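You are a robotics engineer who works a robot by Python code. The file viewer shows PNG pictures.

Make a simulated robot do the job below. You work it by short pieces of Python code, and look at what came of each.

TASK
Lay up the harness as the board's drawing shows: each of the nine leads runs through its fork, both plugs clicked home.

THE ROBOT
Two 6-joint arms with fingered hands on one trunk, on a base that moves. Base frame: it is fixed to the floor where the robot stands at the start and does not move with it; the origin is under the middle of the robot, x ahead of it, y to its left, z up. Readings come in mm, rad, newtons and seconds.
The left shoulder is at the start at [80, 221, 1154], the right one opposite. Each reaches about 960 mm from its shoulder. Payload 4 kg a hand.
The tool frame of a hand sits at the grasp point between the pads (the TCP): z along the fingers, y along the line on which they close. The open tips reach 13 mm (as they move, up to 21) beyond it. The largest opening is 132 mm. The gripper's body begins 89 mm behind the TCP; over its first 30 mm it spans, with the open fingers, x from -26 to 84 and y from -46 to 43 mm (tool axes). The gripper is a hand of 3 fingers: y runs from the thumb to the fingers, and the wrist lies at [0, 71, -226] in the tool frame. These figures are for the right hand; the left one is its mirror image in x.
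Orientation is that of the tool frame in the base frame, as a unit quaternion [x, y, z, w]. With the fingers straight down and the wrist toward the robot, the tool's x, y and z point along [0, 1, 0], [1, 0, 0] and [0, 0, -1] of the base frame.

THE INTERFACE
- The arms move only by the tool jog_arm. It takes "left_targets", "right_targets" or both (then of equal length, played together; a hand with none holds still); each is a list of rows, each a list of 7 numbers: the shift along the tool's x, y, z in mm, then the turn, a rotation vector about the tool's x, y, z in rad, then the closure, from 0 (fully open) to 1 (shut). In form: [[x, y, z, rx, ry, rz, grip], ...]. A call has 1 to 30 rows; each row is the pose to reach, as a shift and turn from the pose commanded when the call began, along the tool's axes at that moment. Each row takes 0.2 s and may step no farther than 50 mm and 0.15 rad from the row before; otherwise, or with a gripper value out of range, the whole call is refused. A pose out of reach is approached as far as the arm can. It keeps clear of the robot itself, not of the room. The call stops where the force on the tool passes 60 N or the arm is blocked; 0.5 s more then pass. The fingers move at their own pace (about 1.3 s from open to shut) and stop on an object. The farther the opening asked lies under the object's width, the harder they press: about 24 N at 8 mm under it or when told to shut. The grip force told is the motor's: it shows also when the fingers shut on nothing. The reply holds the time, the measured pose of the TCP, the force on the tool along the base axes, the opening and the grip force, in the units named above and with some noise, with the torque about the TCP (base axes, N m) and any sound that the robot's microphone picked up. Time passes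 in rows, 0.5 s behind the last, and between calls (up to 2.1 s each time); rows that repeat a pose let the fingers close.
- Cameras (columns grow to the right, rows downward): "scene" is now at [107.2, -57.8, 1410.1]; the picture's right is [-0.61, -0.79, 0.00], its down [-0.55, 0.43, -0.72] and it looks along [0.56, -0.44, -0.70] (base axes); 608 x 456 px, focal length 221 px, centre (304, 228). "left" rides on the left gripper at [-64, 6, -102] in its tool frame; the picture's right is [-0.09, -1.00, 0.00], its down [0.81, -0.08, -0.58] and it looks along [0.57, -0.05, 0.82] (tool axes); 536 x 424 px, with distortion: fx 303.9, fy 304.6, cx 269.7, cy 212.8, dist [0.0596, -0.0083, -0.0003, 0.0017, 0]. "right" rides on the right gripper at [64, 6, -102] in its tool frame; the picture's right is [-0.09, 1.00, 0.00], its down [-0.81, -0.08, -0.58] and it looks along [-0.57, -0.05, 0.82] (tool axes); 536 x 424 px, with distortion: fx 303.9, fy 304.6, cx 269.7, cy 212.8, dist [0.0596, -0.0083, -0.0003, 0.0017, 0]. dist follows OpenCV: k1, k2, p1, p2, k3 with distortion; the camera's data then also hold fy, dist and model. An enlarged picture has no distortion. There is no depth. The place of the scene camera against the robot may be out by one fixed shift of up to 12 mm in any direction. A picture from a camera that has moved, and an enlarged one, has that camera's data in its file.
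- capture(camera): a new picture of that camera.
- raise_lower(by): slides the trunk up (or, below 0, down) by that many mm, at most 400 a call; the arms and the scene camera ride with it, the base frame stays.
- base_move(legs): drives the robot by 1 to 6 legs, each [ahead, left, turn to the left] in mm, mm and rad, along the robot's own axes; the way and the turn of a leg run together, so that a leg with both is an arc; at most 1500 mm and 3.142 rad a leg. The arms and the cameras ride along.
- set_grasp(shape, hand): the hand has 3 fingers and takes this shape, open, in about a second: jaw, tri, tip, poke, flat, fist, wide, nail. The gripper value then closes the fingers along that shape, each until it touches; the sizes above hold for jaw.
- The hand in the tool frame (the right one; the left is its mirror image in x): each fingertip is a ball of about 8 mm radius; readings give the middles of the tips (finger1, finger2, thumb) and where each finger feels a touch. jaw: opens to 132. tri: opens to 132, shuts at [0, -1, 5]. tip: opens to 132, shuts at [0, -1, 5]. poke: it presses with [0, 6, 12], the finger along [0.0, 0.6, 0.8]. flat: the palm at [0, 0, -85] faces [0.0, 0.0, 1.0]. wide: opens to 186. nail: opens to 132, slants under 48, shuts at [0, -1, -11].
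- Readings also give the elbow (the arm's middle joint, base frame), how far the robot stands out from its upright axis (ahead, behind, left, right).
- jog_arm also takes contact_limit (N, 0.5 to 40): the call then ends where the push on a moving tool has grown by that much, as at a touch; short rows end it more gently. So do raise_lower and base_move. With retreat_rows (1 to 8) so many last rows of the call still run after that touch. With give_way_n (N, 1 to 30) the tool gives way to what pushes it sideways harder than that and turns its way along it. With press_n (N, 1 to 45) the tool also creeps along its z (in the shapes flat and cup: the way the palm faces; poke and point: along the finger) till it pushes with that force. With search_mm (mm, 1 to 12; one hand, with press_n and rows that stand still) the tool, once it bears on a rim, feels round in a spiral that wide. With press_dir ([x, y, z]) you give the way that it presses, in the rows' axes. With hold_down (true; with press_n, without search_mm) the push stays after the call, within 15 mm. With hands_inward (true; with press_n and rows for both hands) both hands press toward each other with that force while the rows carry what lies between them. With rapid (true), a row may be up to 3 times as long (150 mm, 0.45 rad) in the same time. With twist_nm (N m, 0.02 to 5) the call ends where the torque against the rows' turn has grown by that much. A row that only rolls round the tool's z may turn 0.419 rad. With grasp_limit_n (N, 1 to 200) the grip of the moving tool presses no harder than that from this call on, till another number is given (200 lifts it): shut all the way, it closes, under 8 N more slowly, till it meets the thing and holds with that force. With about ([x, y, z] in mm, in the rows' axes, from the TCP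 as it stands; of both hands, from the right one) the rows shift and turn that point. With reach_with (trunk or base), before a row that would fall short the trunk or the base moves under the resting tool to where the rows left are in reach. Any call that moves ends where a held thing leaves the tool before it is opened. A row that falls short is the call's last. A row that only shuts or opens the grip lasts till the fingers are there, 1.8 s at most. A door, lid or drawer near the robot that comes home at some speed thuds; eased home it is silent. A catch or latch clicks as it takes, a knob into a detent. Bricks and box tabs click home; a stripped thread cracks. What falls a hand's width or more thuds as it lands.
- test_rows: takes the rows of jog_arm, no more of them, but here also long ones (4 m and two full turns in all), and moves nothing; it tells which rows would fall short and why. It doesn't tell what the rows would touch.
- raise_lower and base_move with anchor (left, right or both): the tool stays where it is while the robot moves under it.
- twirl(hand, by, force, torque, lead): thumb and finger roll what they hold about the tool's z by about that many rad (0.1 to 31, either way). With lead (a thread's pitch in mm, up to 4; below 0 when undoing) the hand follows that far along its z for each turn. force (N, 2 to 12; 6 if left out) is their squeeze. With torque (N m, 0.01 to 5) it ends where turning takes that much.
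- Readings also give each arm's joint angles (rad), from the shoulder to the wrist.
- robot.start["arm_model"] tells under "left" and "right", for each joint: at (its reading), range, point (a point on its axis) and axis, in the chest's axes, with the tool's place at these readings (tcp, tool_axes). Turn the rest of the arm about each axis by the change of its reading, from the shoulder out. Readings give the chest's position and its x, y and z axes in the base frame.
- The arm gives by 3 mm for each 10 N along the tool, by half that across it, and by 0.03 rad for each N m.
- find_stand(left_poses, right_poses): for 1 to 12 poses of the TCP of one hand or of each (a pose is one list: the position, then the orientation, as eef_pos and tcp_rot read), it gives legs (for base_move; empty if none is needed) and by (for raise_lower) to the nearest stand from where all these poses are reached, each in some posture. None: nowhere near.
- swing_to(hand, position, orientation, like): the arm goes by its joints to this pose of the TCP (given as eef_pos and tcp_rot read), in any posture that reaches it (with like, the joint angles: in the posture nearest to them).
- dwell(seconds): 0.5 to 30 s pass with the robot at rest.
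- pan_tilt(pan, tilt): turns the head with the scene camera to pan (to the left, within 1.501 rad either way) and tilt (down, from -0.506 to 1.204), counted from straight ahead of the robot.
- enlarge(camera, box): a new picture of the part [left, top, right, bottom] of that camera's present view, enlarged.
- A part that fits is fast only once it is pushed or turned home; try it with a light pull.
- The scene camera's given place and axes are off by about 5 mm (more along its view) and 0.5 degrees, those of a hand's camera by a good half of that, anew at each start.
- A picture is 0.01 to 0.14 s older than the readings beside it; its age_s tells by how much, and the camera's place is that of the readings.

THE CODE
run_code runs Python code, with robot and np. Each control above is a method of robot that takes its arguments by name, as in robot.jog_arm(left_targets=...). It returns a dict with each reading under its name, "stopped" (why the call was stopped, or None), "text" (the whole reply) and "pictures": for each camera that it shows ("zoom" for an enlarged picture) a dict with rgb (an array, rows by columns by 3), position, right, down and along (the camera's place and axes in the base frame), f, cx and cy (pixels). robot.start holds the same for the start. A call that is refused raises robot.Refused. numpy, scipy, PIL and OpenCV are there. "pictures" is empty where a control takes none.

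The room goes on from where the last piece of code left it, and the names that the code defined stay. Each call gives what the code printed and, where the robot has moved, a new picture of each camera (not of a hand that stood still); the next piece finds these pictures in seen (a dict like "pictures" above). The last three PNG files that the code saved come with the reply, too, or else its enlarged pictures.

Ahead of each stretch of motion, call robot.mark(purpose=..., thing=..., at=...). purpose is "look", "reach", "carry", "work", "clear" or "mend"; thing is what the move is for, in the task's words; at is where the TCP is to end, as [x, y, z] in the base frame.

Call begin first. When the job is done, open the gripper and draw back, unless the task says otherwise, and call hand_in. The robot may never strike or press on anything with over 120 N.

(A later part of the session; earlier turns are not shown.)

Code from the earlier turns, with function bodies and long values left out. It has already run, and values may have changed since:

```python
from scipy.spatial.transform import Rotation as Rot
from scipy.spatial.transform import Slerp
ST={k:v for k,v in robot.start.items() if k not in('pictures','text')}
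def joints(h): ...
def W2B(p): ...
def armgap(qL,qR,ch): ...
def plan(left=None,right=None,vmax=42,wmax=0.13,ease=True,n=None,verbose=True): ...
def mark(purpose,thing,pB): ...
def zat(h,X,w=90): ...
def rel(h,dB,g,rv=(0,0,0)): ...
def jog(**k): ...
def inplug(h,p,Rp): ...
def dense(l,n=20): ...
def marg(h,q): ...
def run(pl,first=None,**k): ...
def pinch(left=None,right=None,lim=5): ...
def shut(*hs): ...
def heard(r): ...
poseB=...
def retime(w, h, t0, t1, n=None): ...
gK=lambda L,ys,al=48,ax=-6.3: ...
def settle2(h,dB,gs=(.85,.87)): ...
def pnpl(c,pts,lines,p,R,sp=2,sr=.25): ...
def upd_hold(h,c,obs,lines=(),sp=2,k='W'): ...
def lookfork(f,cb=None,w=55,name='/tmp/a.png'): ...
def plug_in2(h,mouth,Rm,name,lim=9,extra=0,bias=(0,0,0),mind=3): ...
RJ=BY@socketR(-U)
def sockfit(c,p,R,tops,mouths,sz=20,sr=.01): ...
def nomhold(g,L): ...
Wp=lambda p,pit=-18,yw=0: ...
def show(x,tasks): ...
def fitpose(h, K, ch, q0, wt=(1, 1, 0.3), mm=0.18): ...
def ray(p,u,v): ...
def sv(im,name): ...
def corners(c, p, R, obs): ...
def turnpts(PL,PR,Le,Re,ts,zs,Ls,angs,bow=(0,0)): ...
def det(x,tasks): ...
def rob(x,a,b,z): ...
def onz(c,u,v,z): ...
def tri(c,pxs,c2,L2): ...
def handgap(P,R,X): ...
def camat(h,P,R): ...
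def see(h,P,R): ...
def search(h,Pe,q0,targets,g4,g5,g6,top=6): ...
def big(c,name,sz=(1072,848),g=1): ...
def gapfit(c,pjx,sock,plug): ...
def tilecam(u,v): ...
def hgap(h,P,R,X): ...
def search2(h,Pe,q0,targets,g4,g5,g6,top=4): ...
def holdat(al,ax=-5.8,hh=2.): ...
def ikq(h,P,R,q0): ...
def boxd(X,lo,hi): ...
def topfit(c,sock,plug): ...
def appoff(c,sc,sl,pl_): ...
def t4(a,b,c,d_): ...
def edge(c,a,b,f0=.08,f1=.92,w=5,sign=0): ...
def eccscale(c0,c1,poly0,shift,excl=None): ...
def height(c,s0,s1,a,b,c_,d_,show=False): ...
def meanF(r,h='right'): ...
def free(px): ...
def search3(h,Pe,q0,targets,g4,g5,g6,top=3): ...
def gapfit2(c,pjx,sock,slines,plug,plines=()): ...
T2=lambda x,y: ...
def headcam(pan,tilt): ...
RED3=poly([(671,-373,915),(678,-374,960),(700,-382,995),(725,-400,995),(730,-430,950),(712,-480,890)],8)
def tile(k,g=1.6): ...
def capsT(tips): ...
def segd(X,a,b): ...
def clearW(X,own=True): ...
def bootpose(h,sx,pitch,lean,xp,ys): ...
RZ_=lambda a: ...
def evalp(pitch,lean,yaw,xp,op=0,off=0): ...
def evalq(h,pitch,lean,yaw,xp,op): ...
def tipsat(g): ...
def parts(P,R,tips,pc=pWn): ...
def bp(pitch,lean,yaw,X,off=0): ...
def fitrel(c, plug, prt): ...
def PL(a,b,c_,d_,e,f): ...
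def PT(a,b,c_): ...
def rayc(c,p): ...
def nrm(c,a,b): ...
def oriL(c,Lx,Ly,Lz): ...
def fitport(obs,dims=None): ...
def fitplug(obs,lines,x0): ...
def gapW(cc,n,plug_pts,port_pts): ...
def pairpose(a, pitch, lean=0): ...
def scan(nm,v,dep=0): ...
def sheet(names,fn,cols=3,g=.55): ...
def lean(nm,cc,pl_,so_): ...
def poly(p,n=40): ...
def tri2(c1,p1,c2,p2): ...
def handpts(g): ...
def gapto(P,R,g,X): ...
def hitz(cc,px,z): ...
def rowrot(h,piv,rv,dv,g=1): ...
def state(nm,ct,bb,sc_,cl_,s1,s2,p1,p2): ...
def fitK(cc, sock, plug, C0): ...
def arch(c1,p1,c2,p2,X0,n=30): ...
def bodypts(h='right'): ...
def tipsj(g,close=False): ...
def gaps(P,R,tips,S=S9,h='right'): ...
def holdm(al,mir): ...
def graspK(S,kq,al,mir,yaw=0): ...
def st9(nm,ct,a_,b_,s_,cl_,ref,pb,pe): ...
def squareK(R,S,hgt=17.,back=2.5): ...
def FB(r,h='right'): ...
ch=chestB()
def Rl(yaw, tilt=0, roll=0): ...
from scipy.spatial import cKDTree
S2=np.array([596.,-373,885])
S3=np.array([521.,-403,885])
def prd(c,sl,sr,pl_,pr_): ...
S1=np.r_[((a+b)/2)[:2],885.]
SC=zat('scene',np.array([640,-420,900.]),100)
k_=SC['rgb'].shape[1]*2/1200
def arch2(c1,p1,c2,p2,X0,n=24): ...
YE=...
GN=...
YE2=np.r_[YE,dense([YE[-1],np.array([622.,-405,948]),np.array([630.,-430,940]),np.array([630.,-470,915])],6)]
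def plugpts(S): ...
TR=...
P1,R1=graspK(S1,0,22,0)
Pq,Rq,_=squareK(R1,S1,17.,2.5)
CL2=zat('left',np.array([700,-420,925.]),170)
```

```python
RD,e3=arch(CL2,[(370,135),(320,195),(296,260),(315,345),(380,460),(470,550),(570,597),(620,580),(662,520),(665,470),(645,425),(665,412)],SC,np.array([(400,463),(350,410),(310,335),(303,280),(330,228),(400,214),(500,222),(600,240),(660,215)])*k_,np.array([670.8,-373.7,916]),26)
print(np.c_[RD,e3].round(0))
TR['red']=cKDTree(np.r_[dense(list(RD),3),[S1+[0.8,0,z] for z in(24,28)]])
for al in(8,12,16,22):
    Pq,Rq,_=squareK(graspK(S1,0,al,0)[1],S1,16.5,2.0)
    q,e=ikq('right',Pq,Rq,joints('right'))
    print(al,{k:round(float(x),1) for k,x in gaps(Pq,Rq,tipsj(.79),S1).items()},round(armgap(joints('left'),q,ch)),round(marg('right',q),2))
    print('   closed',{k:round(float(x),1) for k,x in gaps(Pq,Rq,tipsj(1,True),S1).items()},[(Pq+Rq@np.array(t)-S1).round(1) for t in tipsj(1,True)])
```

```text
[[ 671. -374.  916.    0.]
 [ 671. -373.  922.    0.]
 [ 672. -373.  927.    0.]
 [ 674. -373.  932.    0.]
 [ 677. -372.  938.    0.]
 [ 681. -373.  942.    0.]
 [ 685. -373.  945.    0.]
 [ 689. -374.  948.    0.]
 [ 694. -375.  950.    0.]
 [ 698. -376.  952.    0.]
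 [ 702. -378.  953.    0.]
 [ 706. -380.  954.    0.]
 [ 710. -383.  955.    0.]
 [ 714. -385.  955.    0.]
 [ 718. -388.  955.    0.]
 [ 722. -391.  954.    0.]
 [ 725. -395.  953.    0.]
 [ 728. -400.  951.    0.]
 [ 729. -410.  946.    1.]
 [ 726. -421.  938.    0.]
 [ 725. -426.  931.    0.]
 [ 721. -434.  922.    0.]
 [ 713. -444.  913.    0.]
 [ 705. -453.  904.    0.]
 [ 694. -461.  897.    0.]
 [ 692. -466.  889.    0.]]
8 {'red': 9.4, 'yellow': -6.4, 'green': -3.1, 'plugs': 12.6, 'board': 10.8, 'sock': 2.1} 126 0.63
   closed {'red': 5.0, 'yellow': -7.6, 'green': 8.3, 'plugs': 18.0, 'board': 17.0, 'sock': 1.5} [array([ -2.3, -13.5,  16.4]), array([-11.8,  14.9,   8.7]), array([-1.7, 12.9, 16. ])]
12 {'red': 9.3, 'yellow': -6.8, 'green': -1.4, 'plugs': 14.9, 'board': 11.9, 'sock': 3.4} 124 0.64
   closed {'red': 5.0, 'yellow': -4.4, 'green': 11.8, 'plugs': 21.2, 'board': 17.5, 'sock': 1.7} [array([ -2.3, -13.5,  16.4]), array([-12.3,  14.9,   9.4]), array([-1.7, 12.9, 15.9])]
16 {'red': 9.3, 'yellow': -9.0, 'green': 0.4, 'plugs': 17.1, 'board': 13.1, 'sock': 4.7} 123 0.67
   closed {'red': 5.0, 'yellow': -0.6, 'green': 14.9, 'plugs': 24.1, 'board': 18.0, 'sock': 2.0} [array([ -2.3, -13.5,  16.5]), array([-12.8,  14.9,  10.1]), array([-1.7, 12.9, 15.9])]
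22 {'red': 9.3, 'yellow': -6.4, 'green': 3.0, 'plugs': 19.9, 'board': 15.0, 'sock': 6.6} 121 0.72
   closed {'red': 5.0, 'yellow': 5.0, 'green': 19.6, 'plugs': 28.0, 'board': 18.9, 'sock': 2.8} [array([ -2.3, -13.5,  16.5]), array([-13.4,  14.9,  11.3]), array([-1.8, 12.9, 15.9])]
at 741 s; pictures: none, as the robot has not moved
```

```python
for al in(28,32,36,40,44):
    Pq,Rq,_=squareK(graspK(S1,0,al,0)[1],S1,16.5,1.5)
    q,e=ikq('right',Pq,Rq,joints('right'))
    print(al,Rq[:,2].round(2),{k:round(float(x),1) for k,x in gaps(Pq,Rq,tipsj(.79),S1).items()},round(armgap(joints('left'),q,ch)),round(marg('right',q),2))
    cl_=[(Pq+Rq@np.array(t)-S1) for t in tipsj(1,True)];o2=(Pq+Rq@np.array(tipsj(.79)[1])-S1)
    pth=np.linspace(o2,cl_[1],20)
    print('   closed',{k:round(float(x),1) for k,x in gaps(Pq,Rq,tipsj(1,True),S1).items()},[c.round(1) for c in cl_],'f2-plug',(boxd(pth,np.array([-7.4,-7.4,0]),np.array([7.4,7.4,21])).min()-8).round(1))
```

```text
28 [ 0.22 -0.1  -0.97] {'red': 9.1, 'yellow': -1.8, 'green': 5.7, 'plugs': 22.9, 'board': 17.1, 'sock': 8.1} 119 0.75
   closed {'red': 5.0, 'yellow': 11.2, 'green': 23.6, 'plugs': 31.8, 'board': 20.0, 'sock': 4.0} [array([ -1.8, -13.5,  16.5]), array([-13.4,  14.9,  12.5]), array([-1.4, 12.9, 15.9])] f2-plug 0.7
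32 [ 0.16 -0.1  -0.98] {'red': 9.0, 'yellow': 1.1, 'green': 7.1, 'plugs': 24.4, 'board': 18.6, 'sock': 8.5} 116 0.77
   closed {'red': 5.0, 'yellow': 14.7, 'green': 25.0, 'plugs': 33.8, 'board': 20.7, 'sock': 4.9} [array([ -1.8, -13.5,  16.5]), array([-13.6,  14.9,  13.4]), array([-1.4, 12.9, 15.9])] f2-plug 0.9
36 [ 0.09 -0.1  -0.99] {'red': 9.0, 'yellow': 3.6, 'green': 8.3, 'plugs': 25.8, 'board': 20.1, 'sock': 8.6} 109 0.75
   closed {'red': 5.0, 'yellow': 18.4, 'green': 25.5, 'plugs': 35.5, 'board': 21.6, 'sock': 6.0} [array([ -1.8, -13.5,  16.5]), array([-13.8,  14.9,  14.2]), array([-1.4, 12.9, 15.9])] f2-plug 1.1
40 [ 0.02 -0.1  -0.99] {'red': 8.9, 'yellow': 6.2, 'green': 9.5, 'plugs': 27.2, 'board': 19.8, 'sock': 8.8} 103 0.69
   closed {'red': 5.0, 'yellow': 21.8, 'green': 25.9, 'plugs': 36.9, 'board': 22.5, 'sock': 6.7} [array([ -1.8, -13.5,  16.5]), array([-13.9,  14.9,  15.1]), array([-1.5, 12.9, 15.9])] f2-plug 1.2
44 [-0.05 -0.1  -0.99] {'red': 8.9, 'yellow': 8.8, 'green': 10.6, 'plugs': 28.3, 'board': 19.2, 'sock': 8.9} 96 0.64
   closed {'red': 5.0, 'yellow': 25.2, 'green': 26.2, 'plugs': 38.1, 'board': 23.0, 'sock': 6.6} [array([ -1.8, -13.5,  16.5]), array([-14. ,  14.9,  16. ]), array([-1.5, 12.9, 15.9])] f2-plug 1.3
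at 741 s; pictures: none, as the robot has not moved
```

```python
Pq,Rq,_=squareK(graspK(S1,0,37,0)[1],S1,16.5,1.8)
P0,R0=poseB('right');sl=Slerp([0,1],Rot.from_matrix([R0,Rq]))
pl=plan(right=[(Pq+[-14,10,72],sl(.65).as_matrix(),.77),(Pq+[-3,2,38],Rq,.78),(Pq+[0,0,17],Rq,.78)],vmax=24)
print([round(float(min(gaps(p_,R_,tipsj(g_),S1).values())),1) for p_,R_,g_ in zip(*pl['right'])])
mark('reach',"red lead's black plug in J1",Pq)
r=run(pl)
print(poseB('right')[0],Pq)
Z1=zat('right',S1+[0,0,13],170);big(Z1,'r1.png',(1072,848),.6)
big(zat('left',S1+[0,0,12],100),'l1.png',(1072,848),.6)
```

```text
right rows 7 ikerr 0.000 marg 0.58 dq 0.09 low 116 qend [-0.85  0.19  1.58  0.46 -1.31  2.16]
armgap 74
[50.0, 36.1, 24.5, 15.1, 8.1, 4.1, 3.4]
['stops so far: 2']
[ 666.256 -365.115  921.4  ] [ 665.474 -365.017  903.178]
at 742 s; pictures: scene, right, r1.png, l1.png
```

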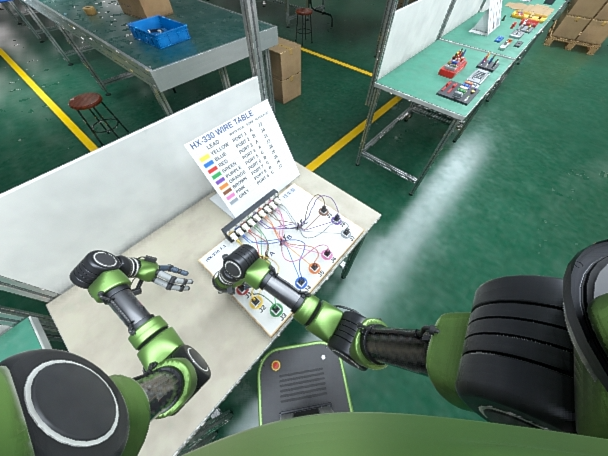

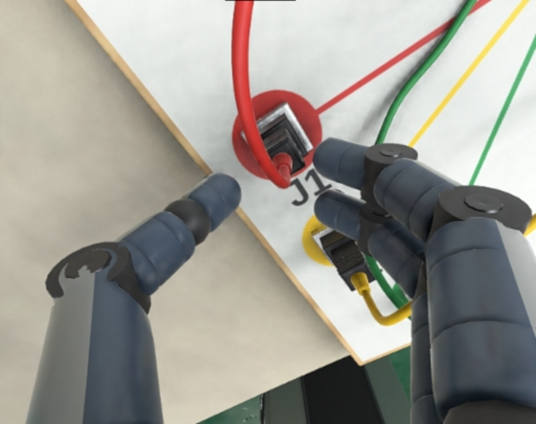

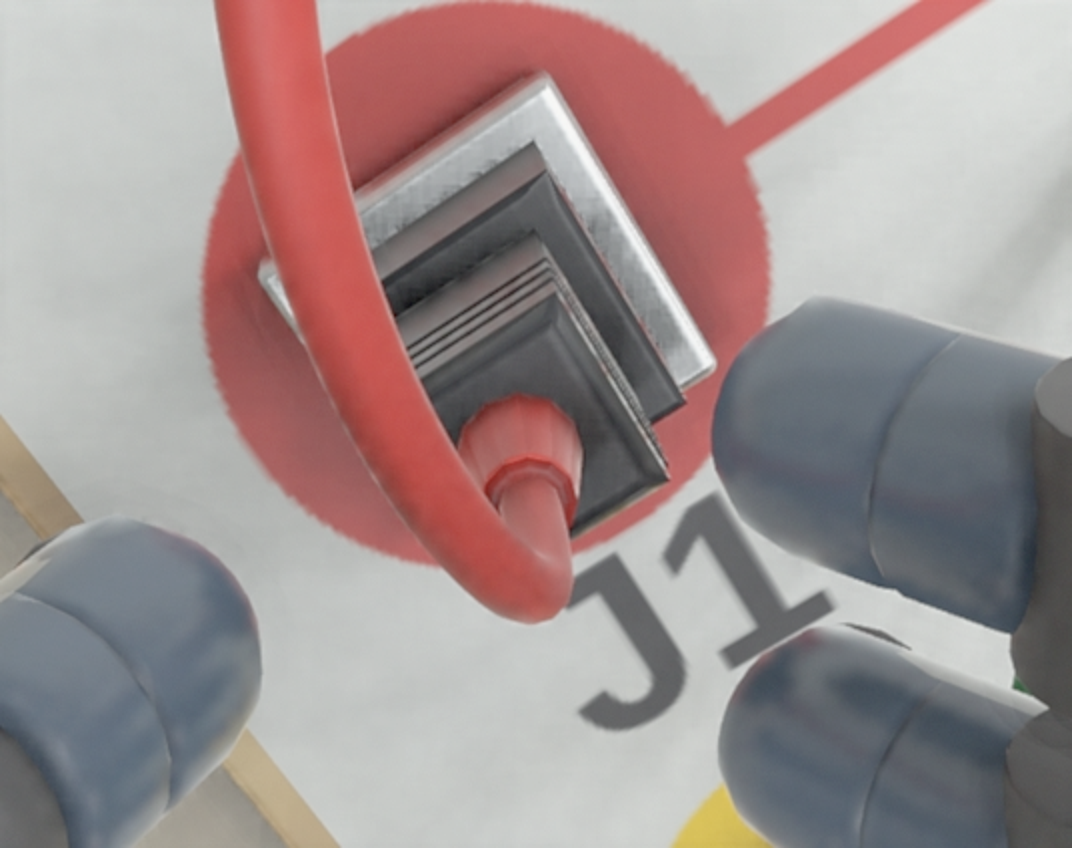

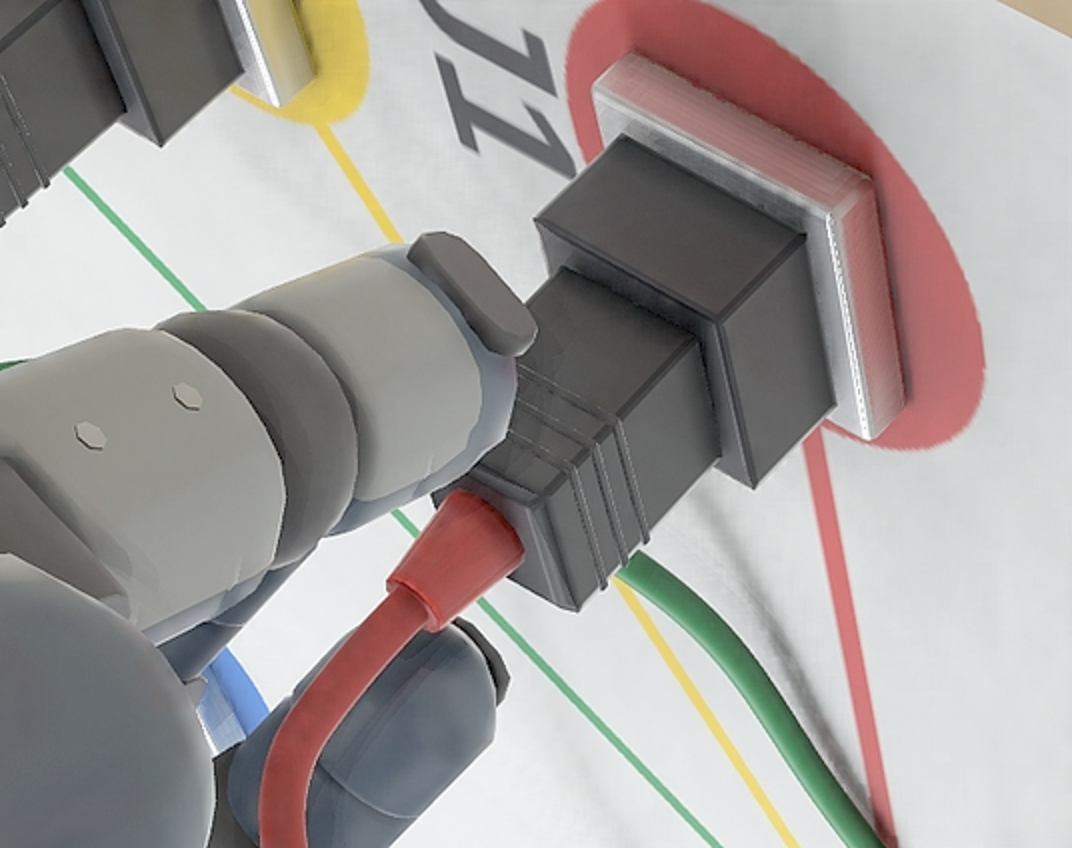

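```python
a,b=hitz(Z1,(548,172),885),hitz(Z1,(685,402),885);a2,b2=hitz(Z1,(556,292),906),hitz(Z1,(668,478),906)
print(a,b,a2,b2)
S1n=np.r_[((a+b)/2)[:2]+[0,10.3],885.];print(S1n,S1)
assert np.linalg.norm(S1n-S1)<2.5
S1=S1n
Pq,Rq,_=squareK(Rq,S1+[.5,0,0],16.3,1.8)
r=pinch(right=(Pq,Rq))
if not r['stopped']:
    r=shut('right');inplug('right',S1,np.eye(3))
    r=jog(right_targets=[[0,0,0,0,0,0,1]]*2);print(FB(r),poseB('right')[0])
La=zat('left',S1+[0,0,8],62);big(La,'l1.png',(1072,848),.6)
Z1=zat('right',S1+[0,0,13],170);big(Z1,'r1.png',(1072,848),.6)
```

```text
[ 681.104 -382.936  885.   ] [ 660.281 -382.679  885.   ] [ 679.045 -379.946  906.   ] [ 663.977 -379.652  906.   ]
[ 670.693 -372.507  885.   ] [ 669.718 -373.704  885.   ]
['stops so far: 2']
t 743.7 right [ 668.5 -365.   902.7] F [0.5 0.4 0.1] w 27.4 gf 0.0 tips [[11.6, 23.2, 5.7], [-11.6, 23.7, 6.9], [0.3, -23.4, 4.8]] []
['stops so far: 2']
t 746.0 right [ 667.2 -364.   903.3] F [ 1.3 -0.3 -3. ] w 4.0 gf 21.0 tips [[11.2, 19.0, 5.5], [-11.7, 1.2, 2.1], [0.1, -4.4, 1.7]] [('right_touch', [[8.1, 15.2, 5.0], None, [0.9, 0.2, 3.3]])]
right tips [[-2.4, -14.0, 15.1], [-14.2, 12.8, 15.0], [-1.2, 12.2, 16.4]] touch [[-3.4, -9.1, 15.0], None, [-2.6, 7.6, 15.1]]
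['stops so far: 2']
[ 0.5  0.1 -2.5] [ 667.196 -364.092  903.4  ]
at 746 s; pictures: scene, right, l1.png, r1.png
```

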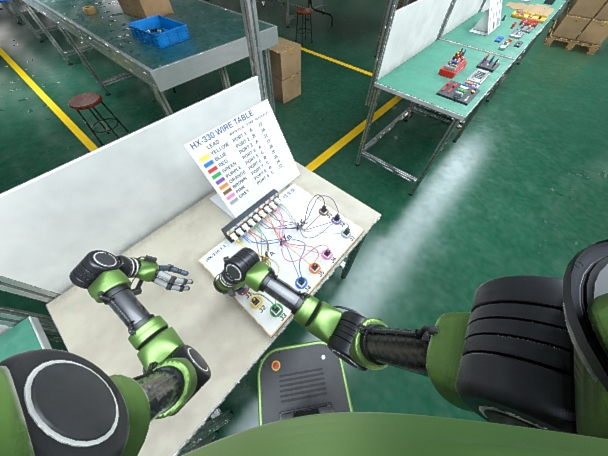

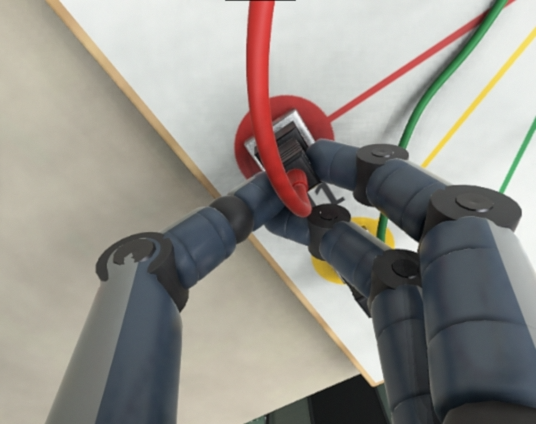

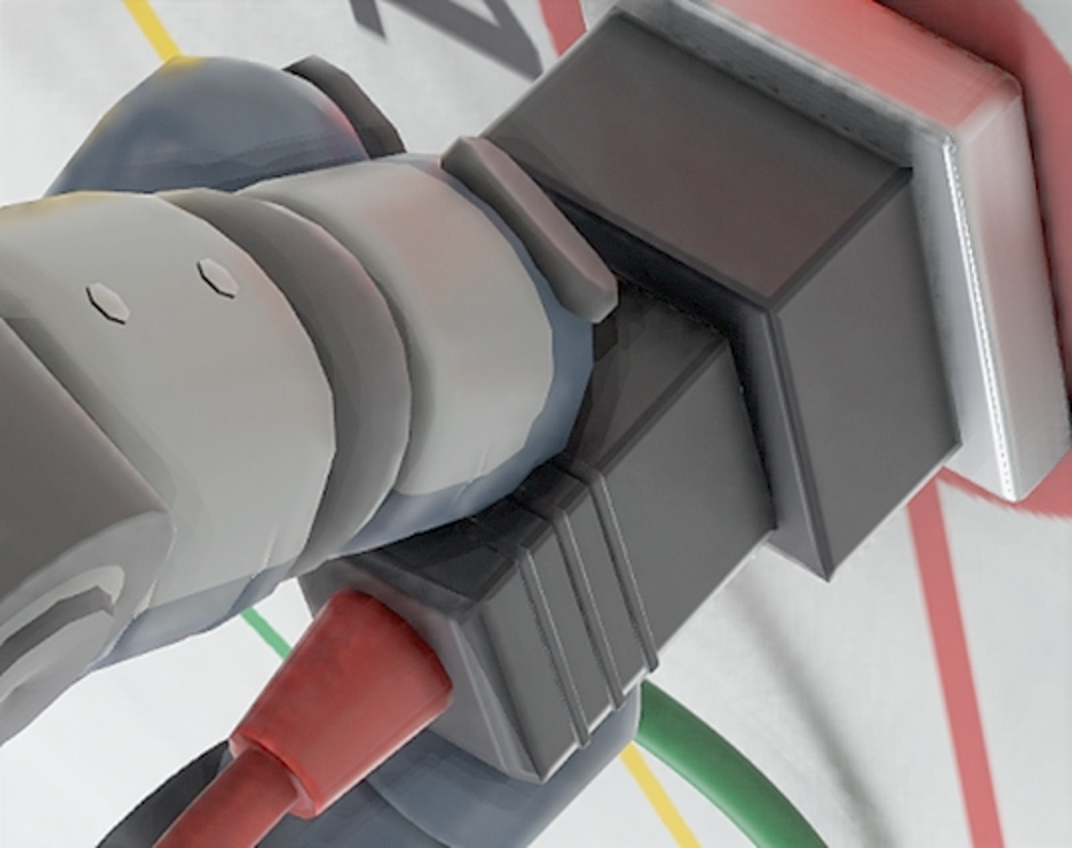

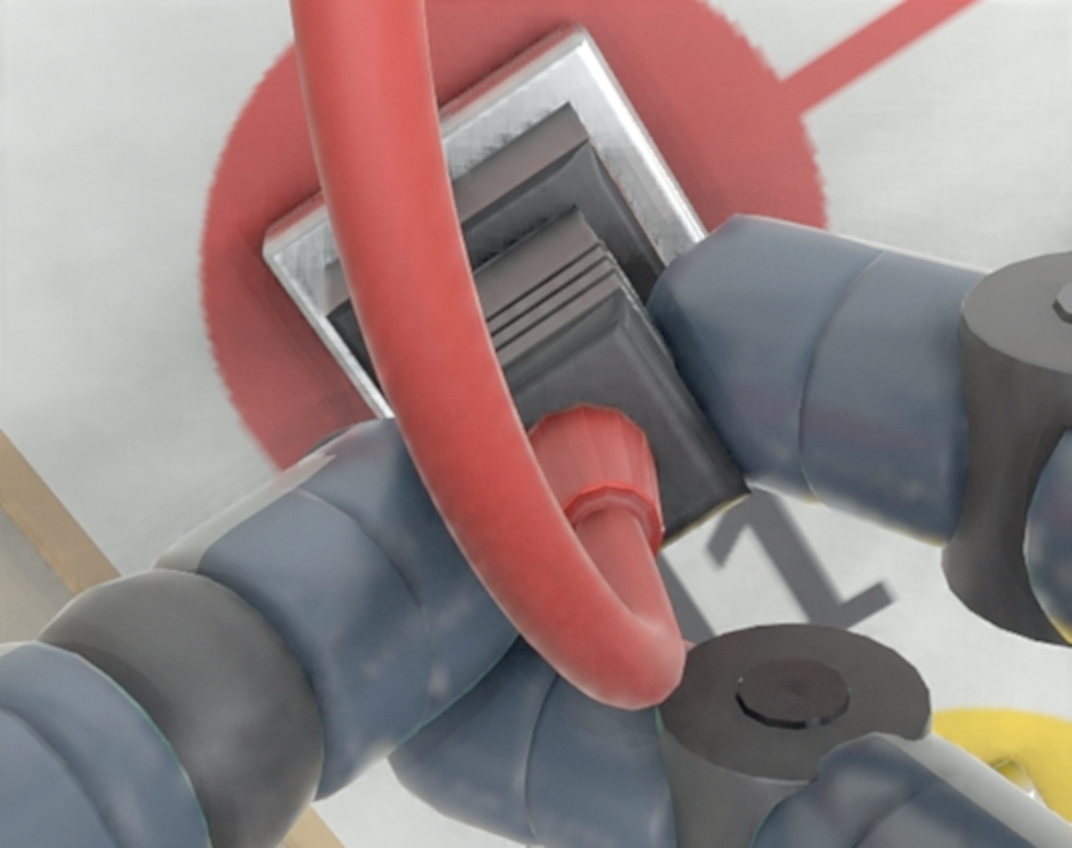

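```python
mark('work',"red lead's black plug in J1",poseB('right')[0]+[0,0,1])
v=np.array([-.2,0,1.6])
r=jog(right_targets=[rel('right',v*k,1) for k in (.6,1,1,1,1,1,1)])
print(FB(r),poseB('right')[0])
Lb=zat('left',S1+[0,0,8],62);big(Lb,'l1.png',(1072,848),.6)
```

```text
['stops so far: 2']
[ 1.8 -0.4 -5.1] [ 667.234 -365.231  902.9  ]
at 748 s; pictures: scene, l1.png
```

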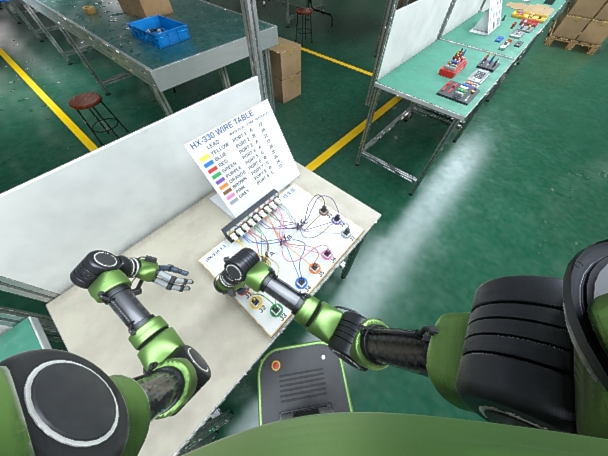

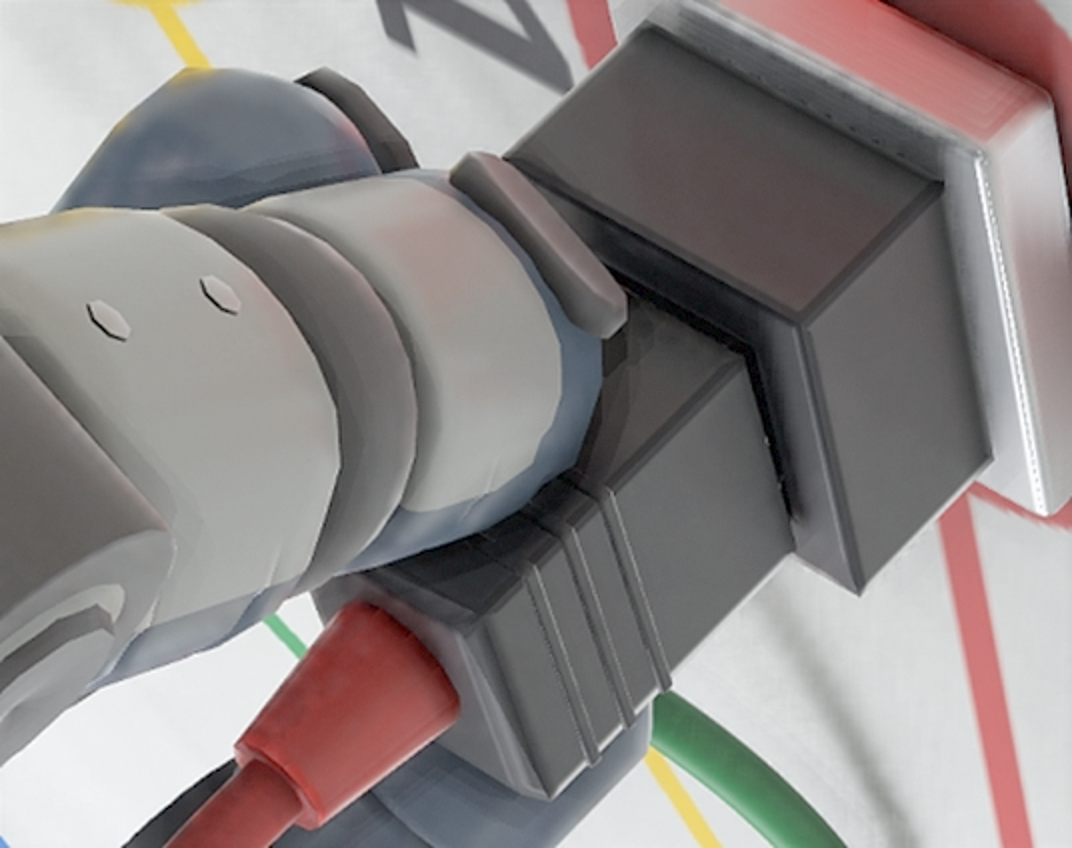

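```python
v=np.array([.5,0,1.0])
r=jog(right_targets=[rel('right',v*k,1) for k in (.5,1,1,1,1,1,1,1,1)])
print(FB(r),poseB('right')[0])
Lb=zat('left',S1+[0,0,8],62);big(Lb,'l1.png',(1072,848),.6)
```

```text
['stops so far: 2']
[ 1.5 -0.6 -5. ] [ 667.983 -364.267  902.7  ]
at 750 s; pictures: scene, l1.png
```

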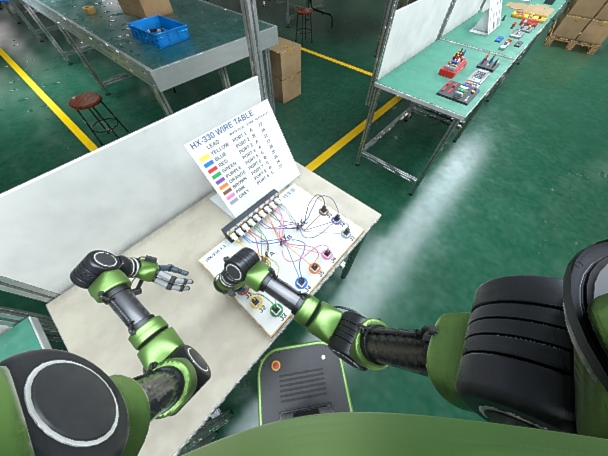

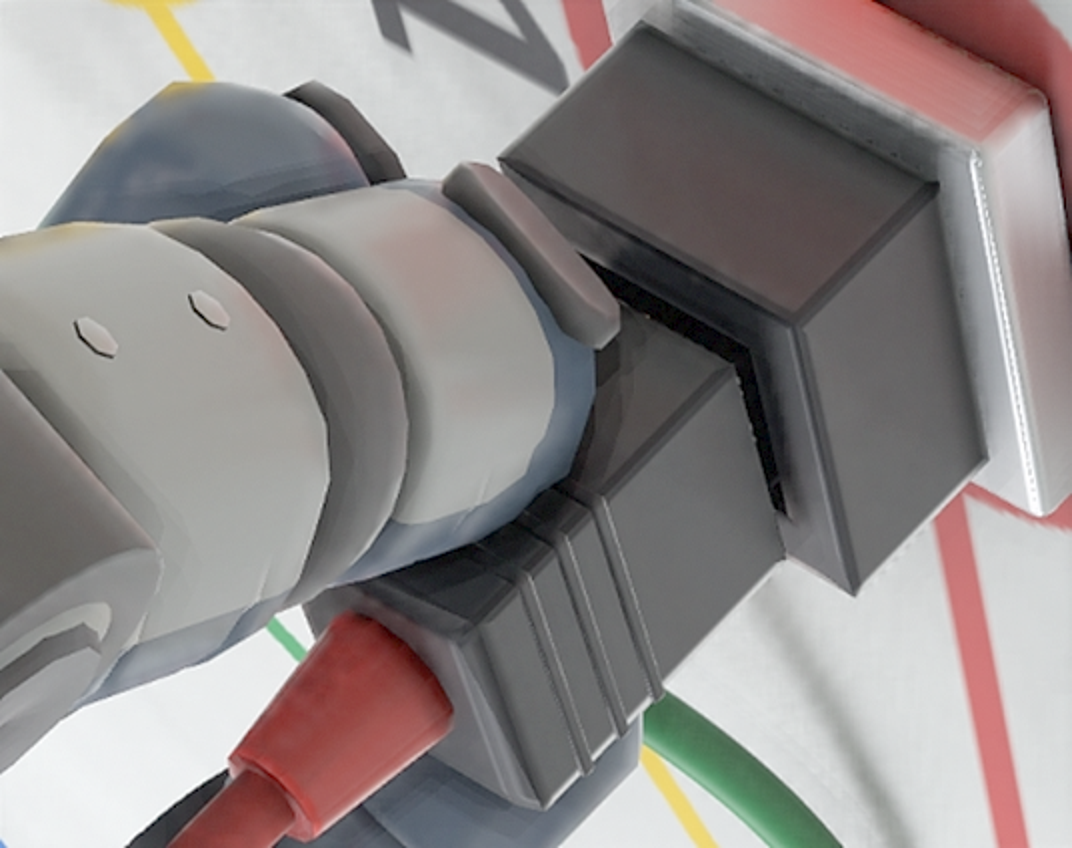

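```python
mark('mend',"red lead's black plug in J1",poseB('right')[0]+[0,0,6])
v=np.array([.5,0,4.6])
r=jog(right_targets=[rel('right',v*k,1) for k in (.25,.5,.75,1,1,1)])
print(FB(r),poseB('right')[0],heard(r))
Lb=zat('left',S1+[0,0,10],70);big(Lb,'l1.png',(1072,848),.6)
```

```text
['heard: pop', 'stops so far: 2']
[ 0.1 -0.3 -0.6] [ 666.607 -363.541  911.2  ] ['heard: pop']
at 752 s; pictures: scene, right, l1.png
```

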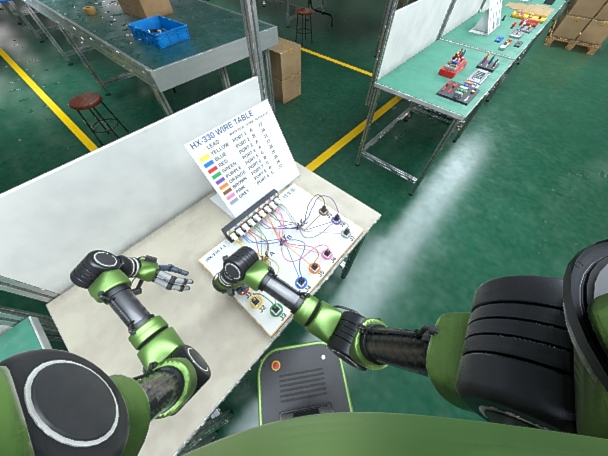

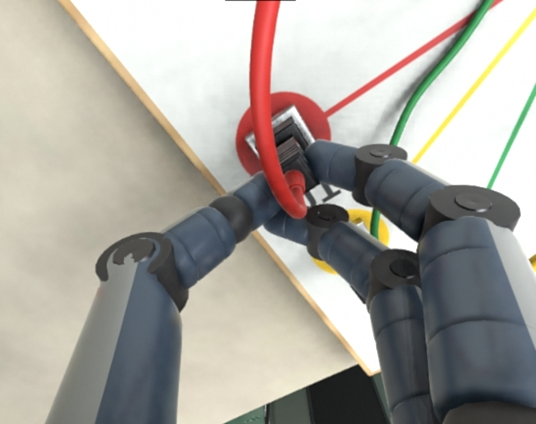

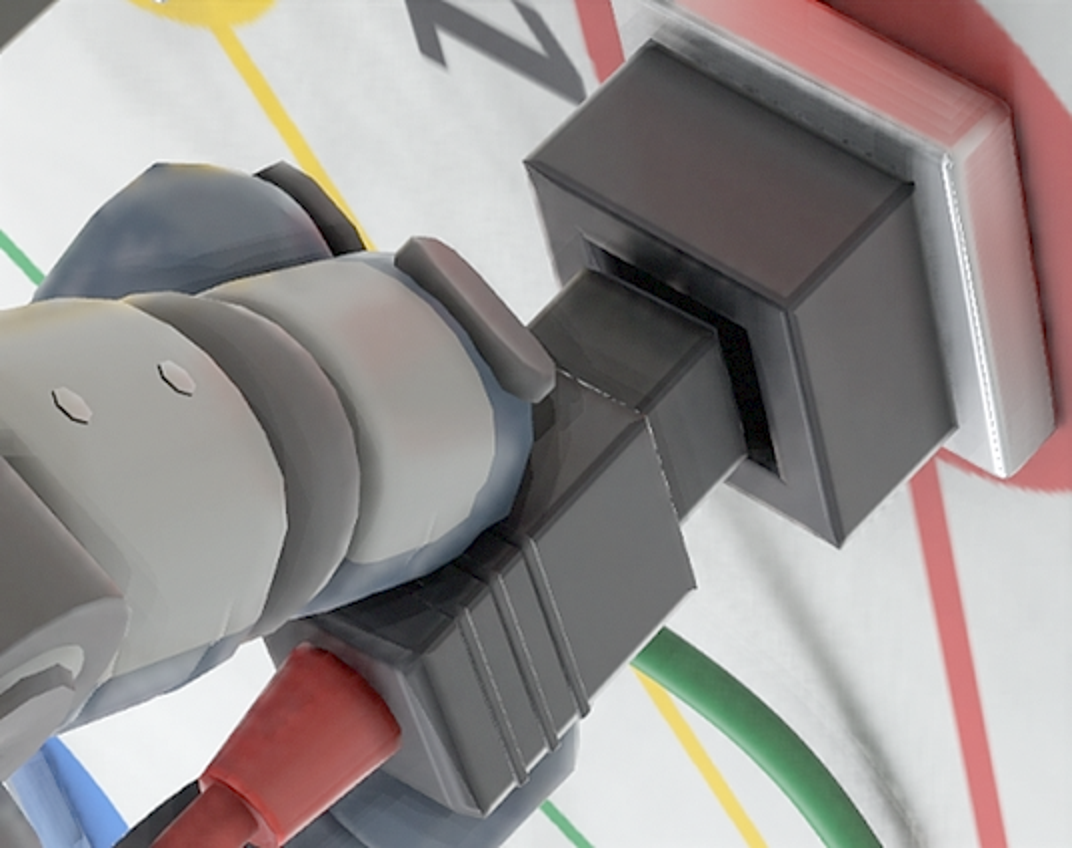

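```python
mark('work',"red lead's black plug in J1",poseB('right')[0]+[0,0,-9])
s=np.array([.5,-.4,0])
r=jog(right_targets=[rel('right',s+[0,0,-z],1) for z in (1.5,4,6.5,9,11.5,14,16,17.5,17.5,17.5)],contact_limit=20)
print(r['stopped'],poseB('right')[0],heard(r),W2B(ST['right_contact_force']))
Lb=zat('left',S1+[0,0,8],62);big(Lb,'l1.png',(1072,848),.6)
```

```text
['heard: snap', 'stops so far: 2']
None [ 669.054 -362.994  899.   ] ['heard: snap'] [-2.691 -0.1   14.6  ]
at 754 s; pictures: scene, right, l1.png
```

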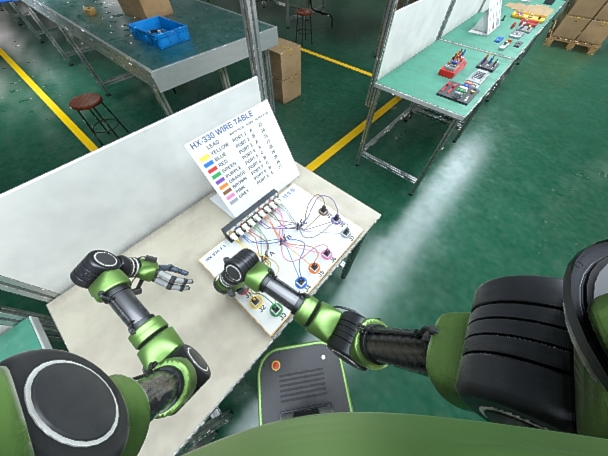

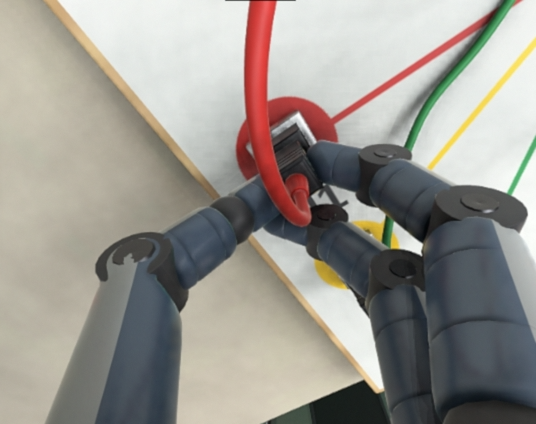

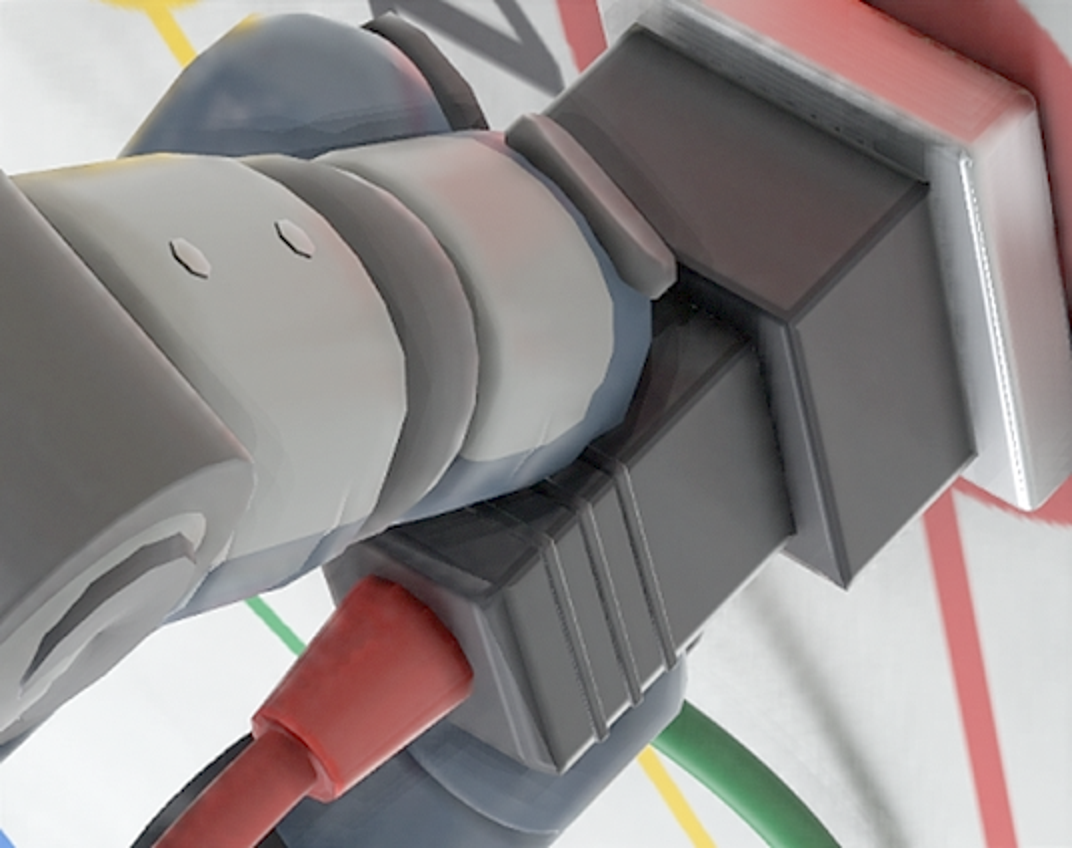

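```python
mark('work',"red lead's black plug in J1, light pull",poseB('right')[0]+[0,0,2])
v=np.array([-1.,0,11.6])
r=jog(right_targets=[rel('right',v*k,1) for k in (.35,.65,.85,1,1,1,1,1,1)])
print(FB(r),poseB('right')[0],heard(r),W2B(ST['right_contact_force']))
Lb=zat('left',S1+[0,0,8],62);big(Lb,'l1.png',(1072,848),.6)
```

```text
['stops so far: 2']
[ 0.9  0.3 -6.8] [ 666.909 -364.18   902.4  ] [] [ 1.183  0.575 -7.9  ]
at 756 s; pictures: scene, right, l1.png
```

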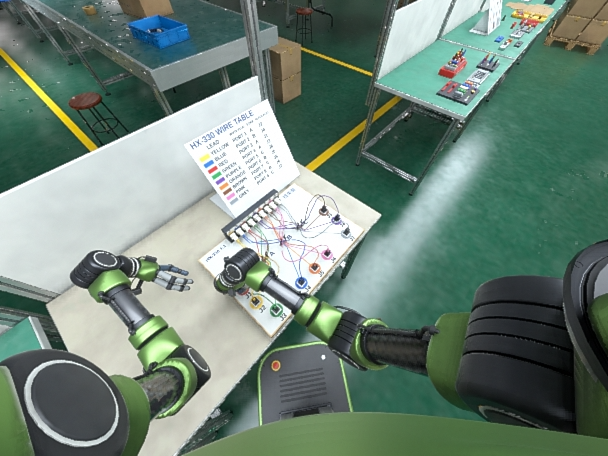

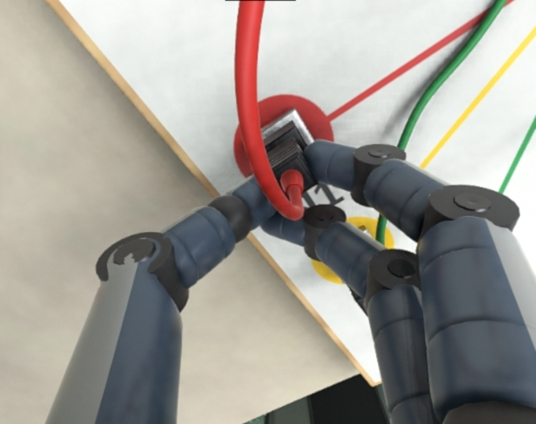

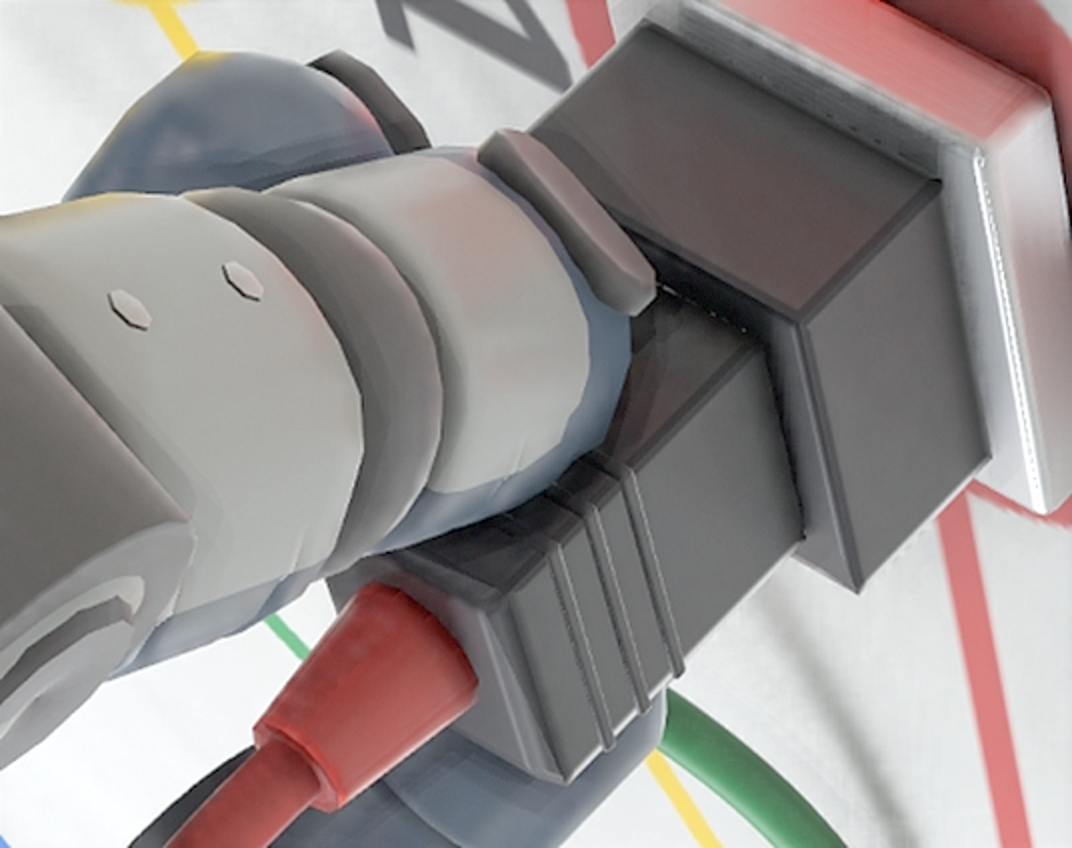

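```python
v=np.array([.4,0,-4.6])
r=jog(right_targets=[rel('right',v*.6,1),rel('right',v,1),rel('right',v,.79),rel('right',v,.79)])
print(poseB('right')[0],W2B(ST['right_contact_force']))
Lc=zat('left',S1+[0,0,8],62);big(Lc,'l0.png',(1072,848),.6)
Zc=zat('right',S1+[0,0,13],170);big(Zc,'r1.png',(1072,848),.6)
```

```text
['stops so far: 2']
[ 667.35  -364.253  900.2  ] [-0.259  1.176  0.3  ]
at 758 s; pictures: scene, right, l0.png, r1.png
```

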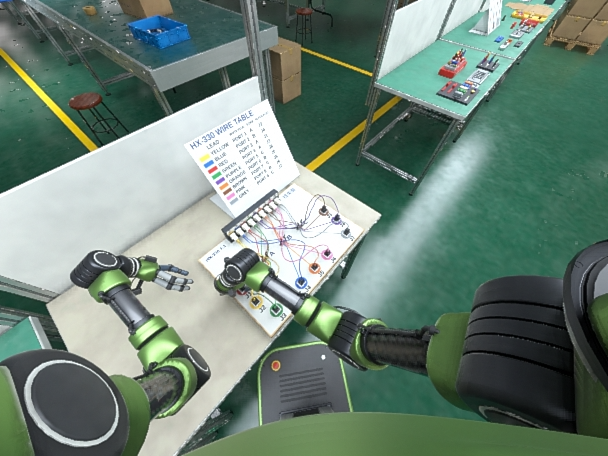

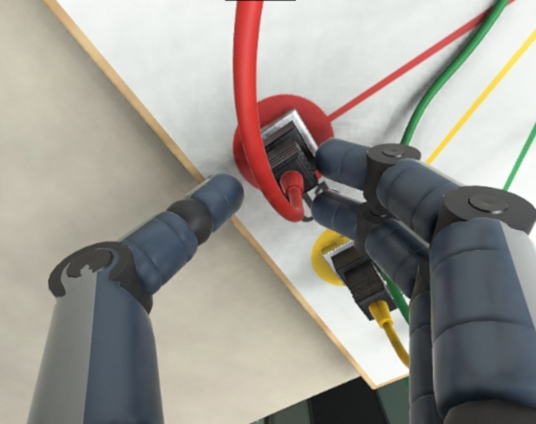

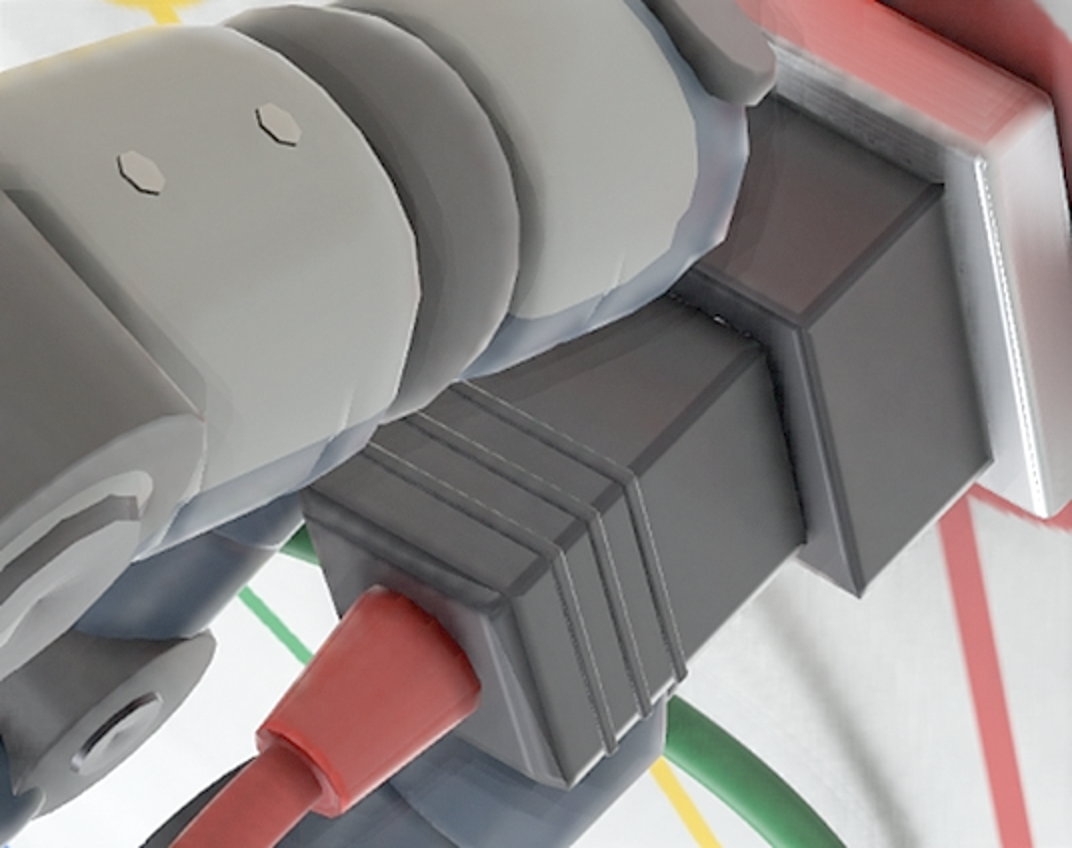

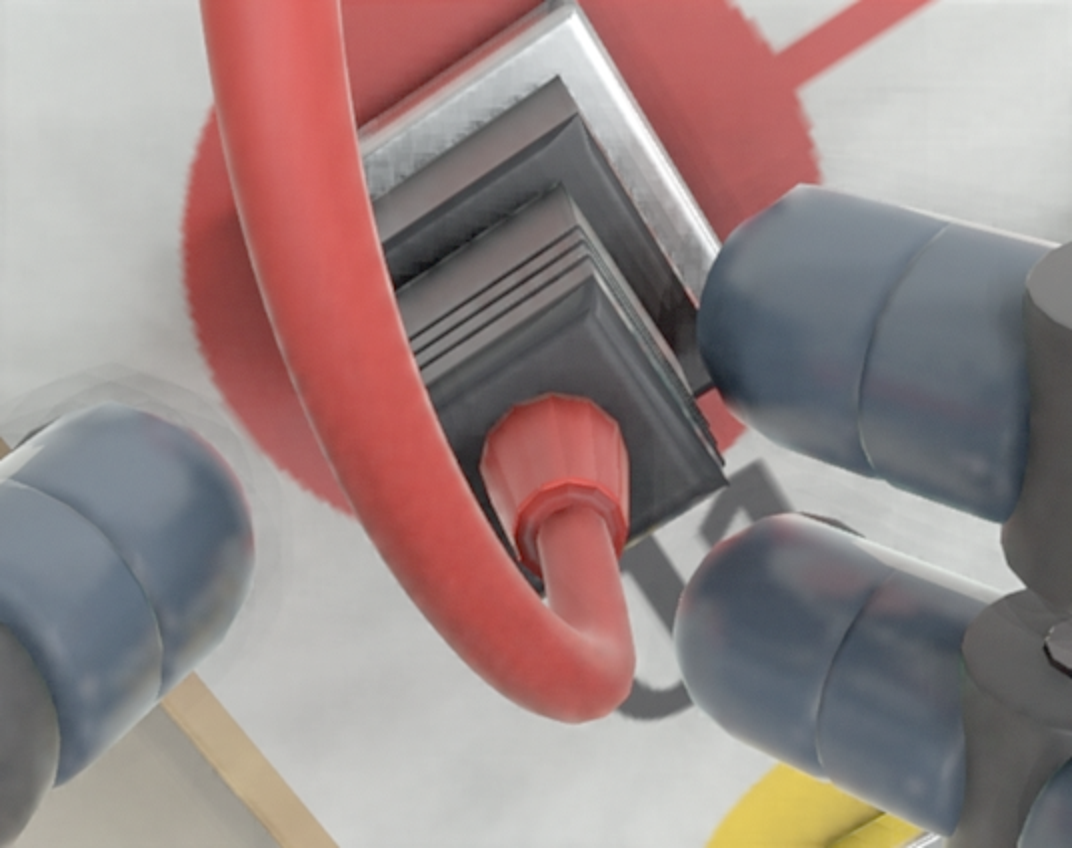

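```python
r=jog(right_targets=[rel('right',[1,-.7,2.5],.79),rel('right',[1,-.7,2.5],1)])
inplug('right',S1,np.eye(3))
r=jog(right_targets=[[0,0,0,0,0,0,1]]*2);f=FB(r);print(f,poseB('right')[0])
Ld=zat('left',S1+[0,0,8],62);big(Ld,'l0.png',(1072,848),.6)
v=np.array([-.2,0,(6.0+f[2])/1.7]);print(v)
r=jog(right_targets=[rel('right',v*k,1) for k in (.6,1,1,1,1,1,1)])
print(FB(r),poseB('right')[0])
Le=zat('left',S1+[0,0,8],62);big(Le,'l1.png',(1072,848),.6)
```

```text
['stops so far: 2']
right tips [[-0.8, -14.3, 16.1], [-14.1, 12.8, 14.5], [-0.5, 12.9, 13.9]] touch [[-1.5, -8.3, 15.0], None, [-0.7, 7.6, 15.0]]
['stops so far: 2']
[1.3 2.5 0. ] [ 668.533 -363.678  903.2  ]
[-0.2    0.     3.529]
['stops so far: 2']
[ 2.7  2.9 -4.6] [ 667.541 -364.194  903.1  ]
at 762 s; pictures: scene, right, l0.png, l1.png
```

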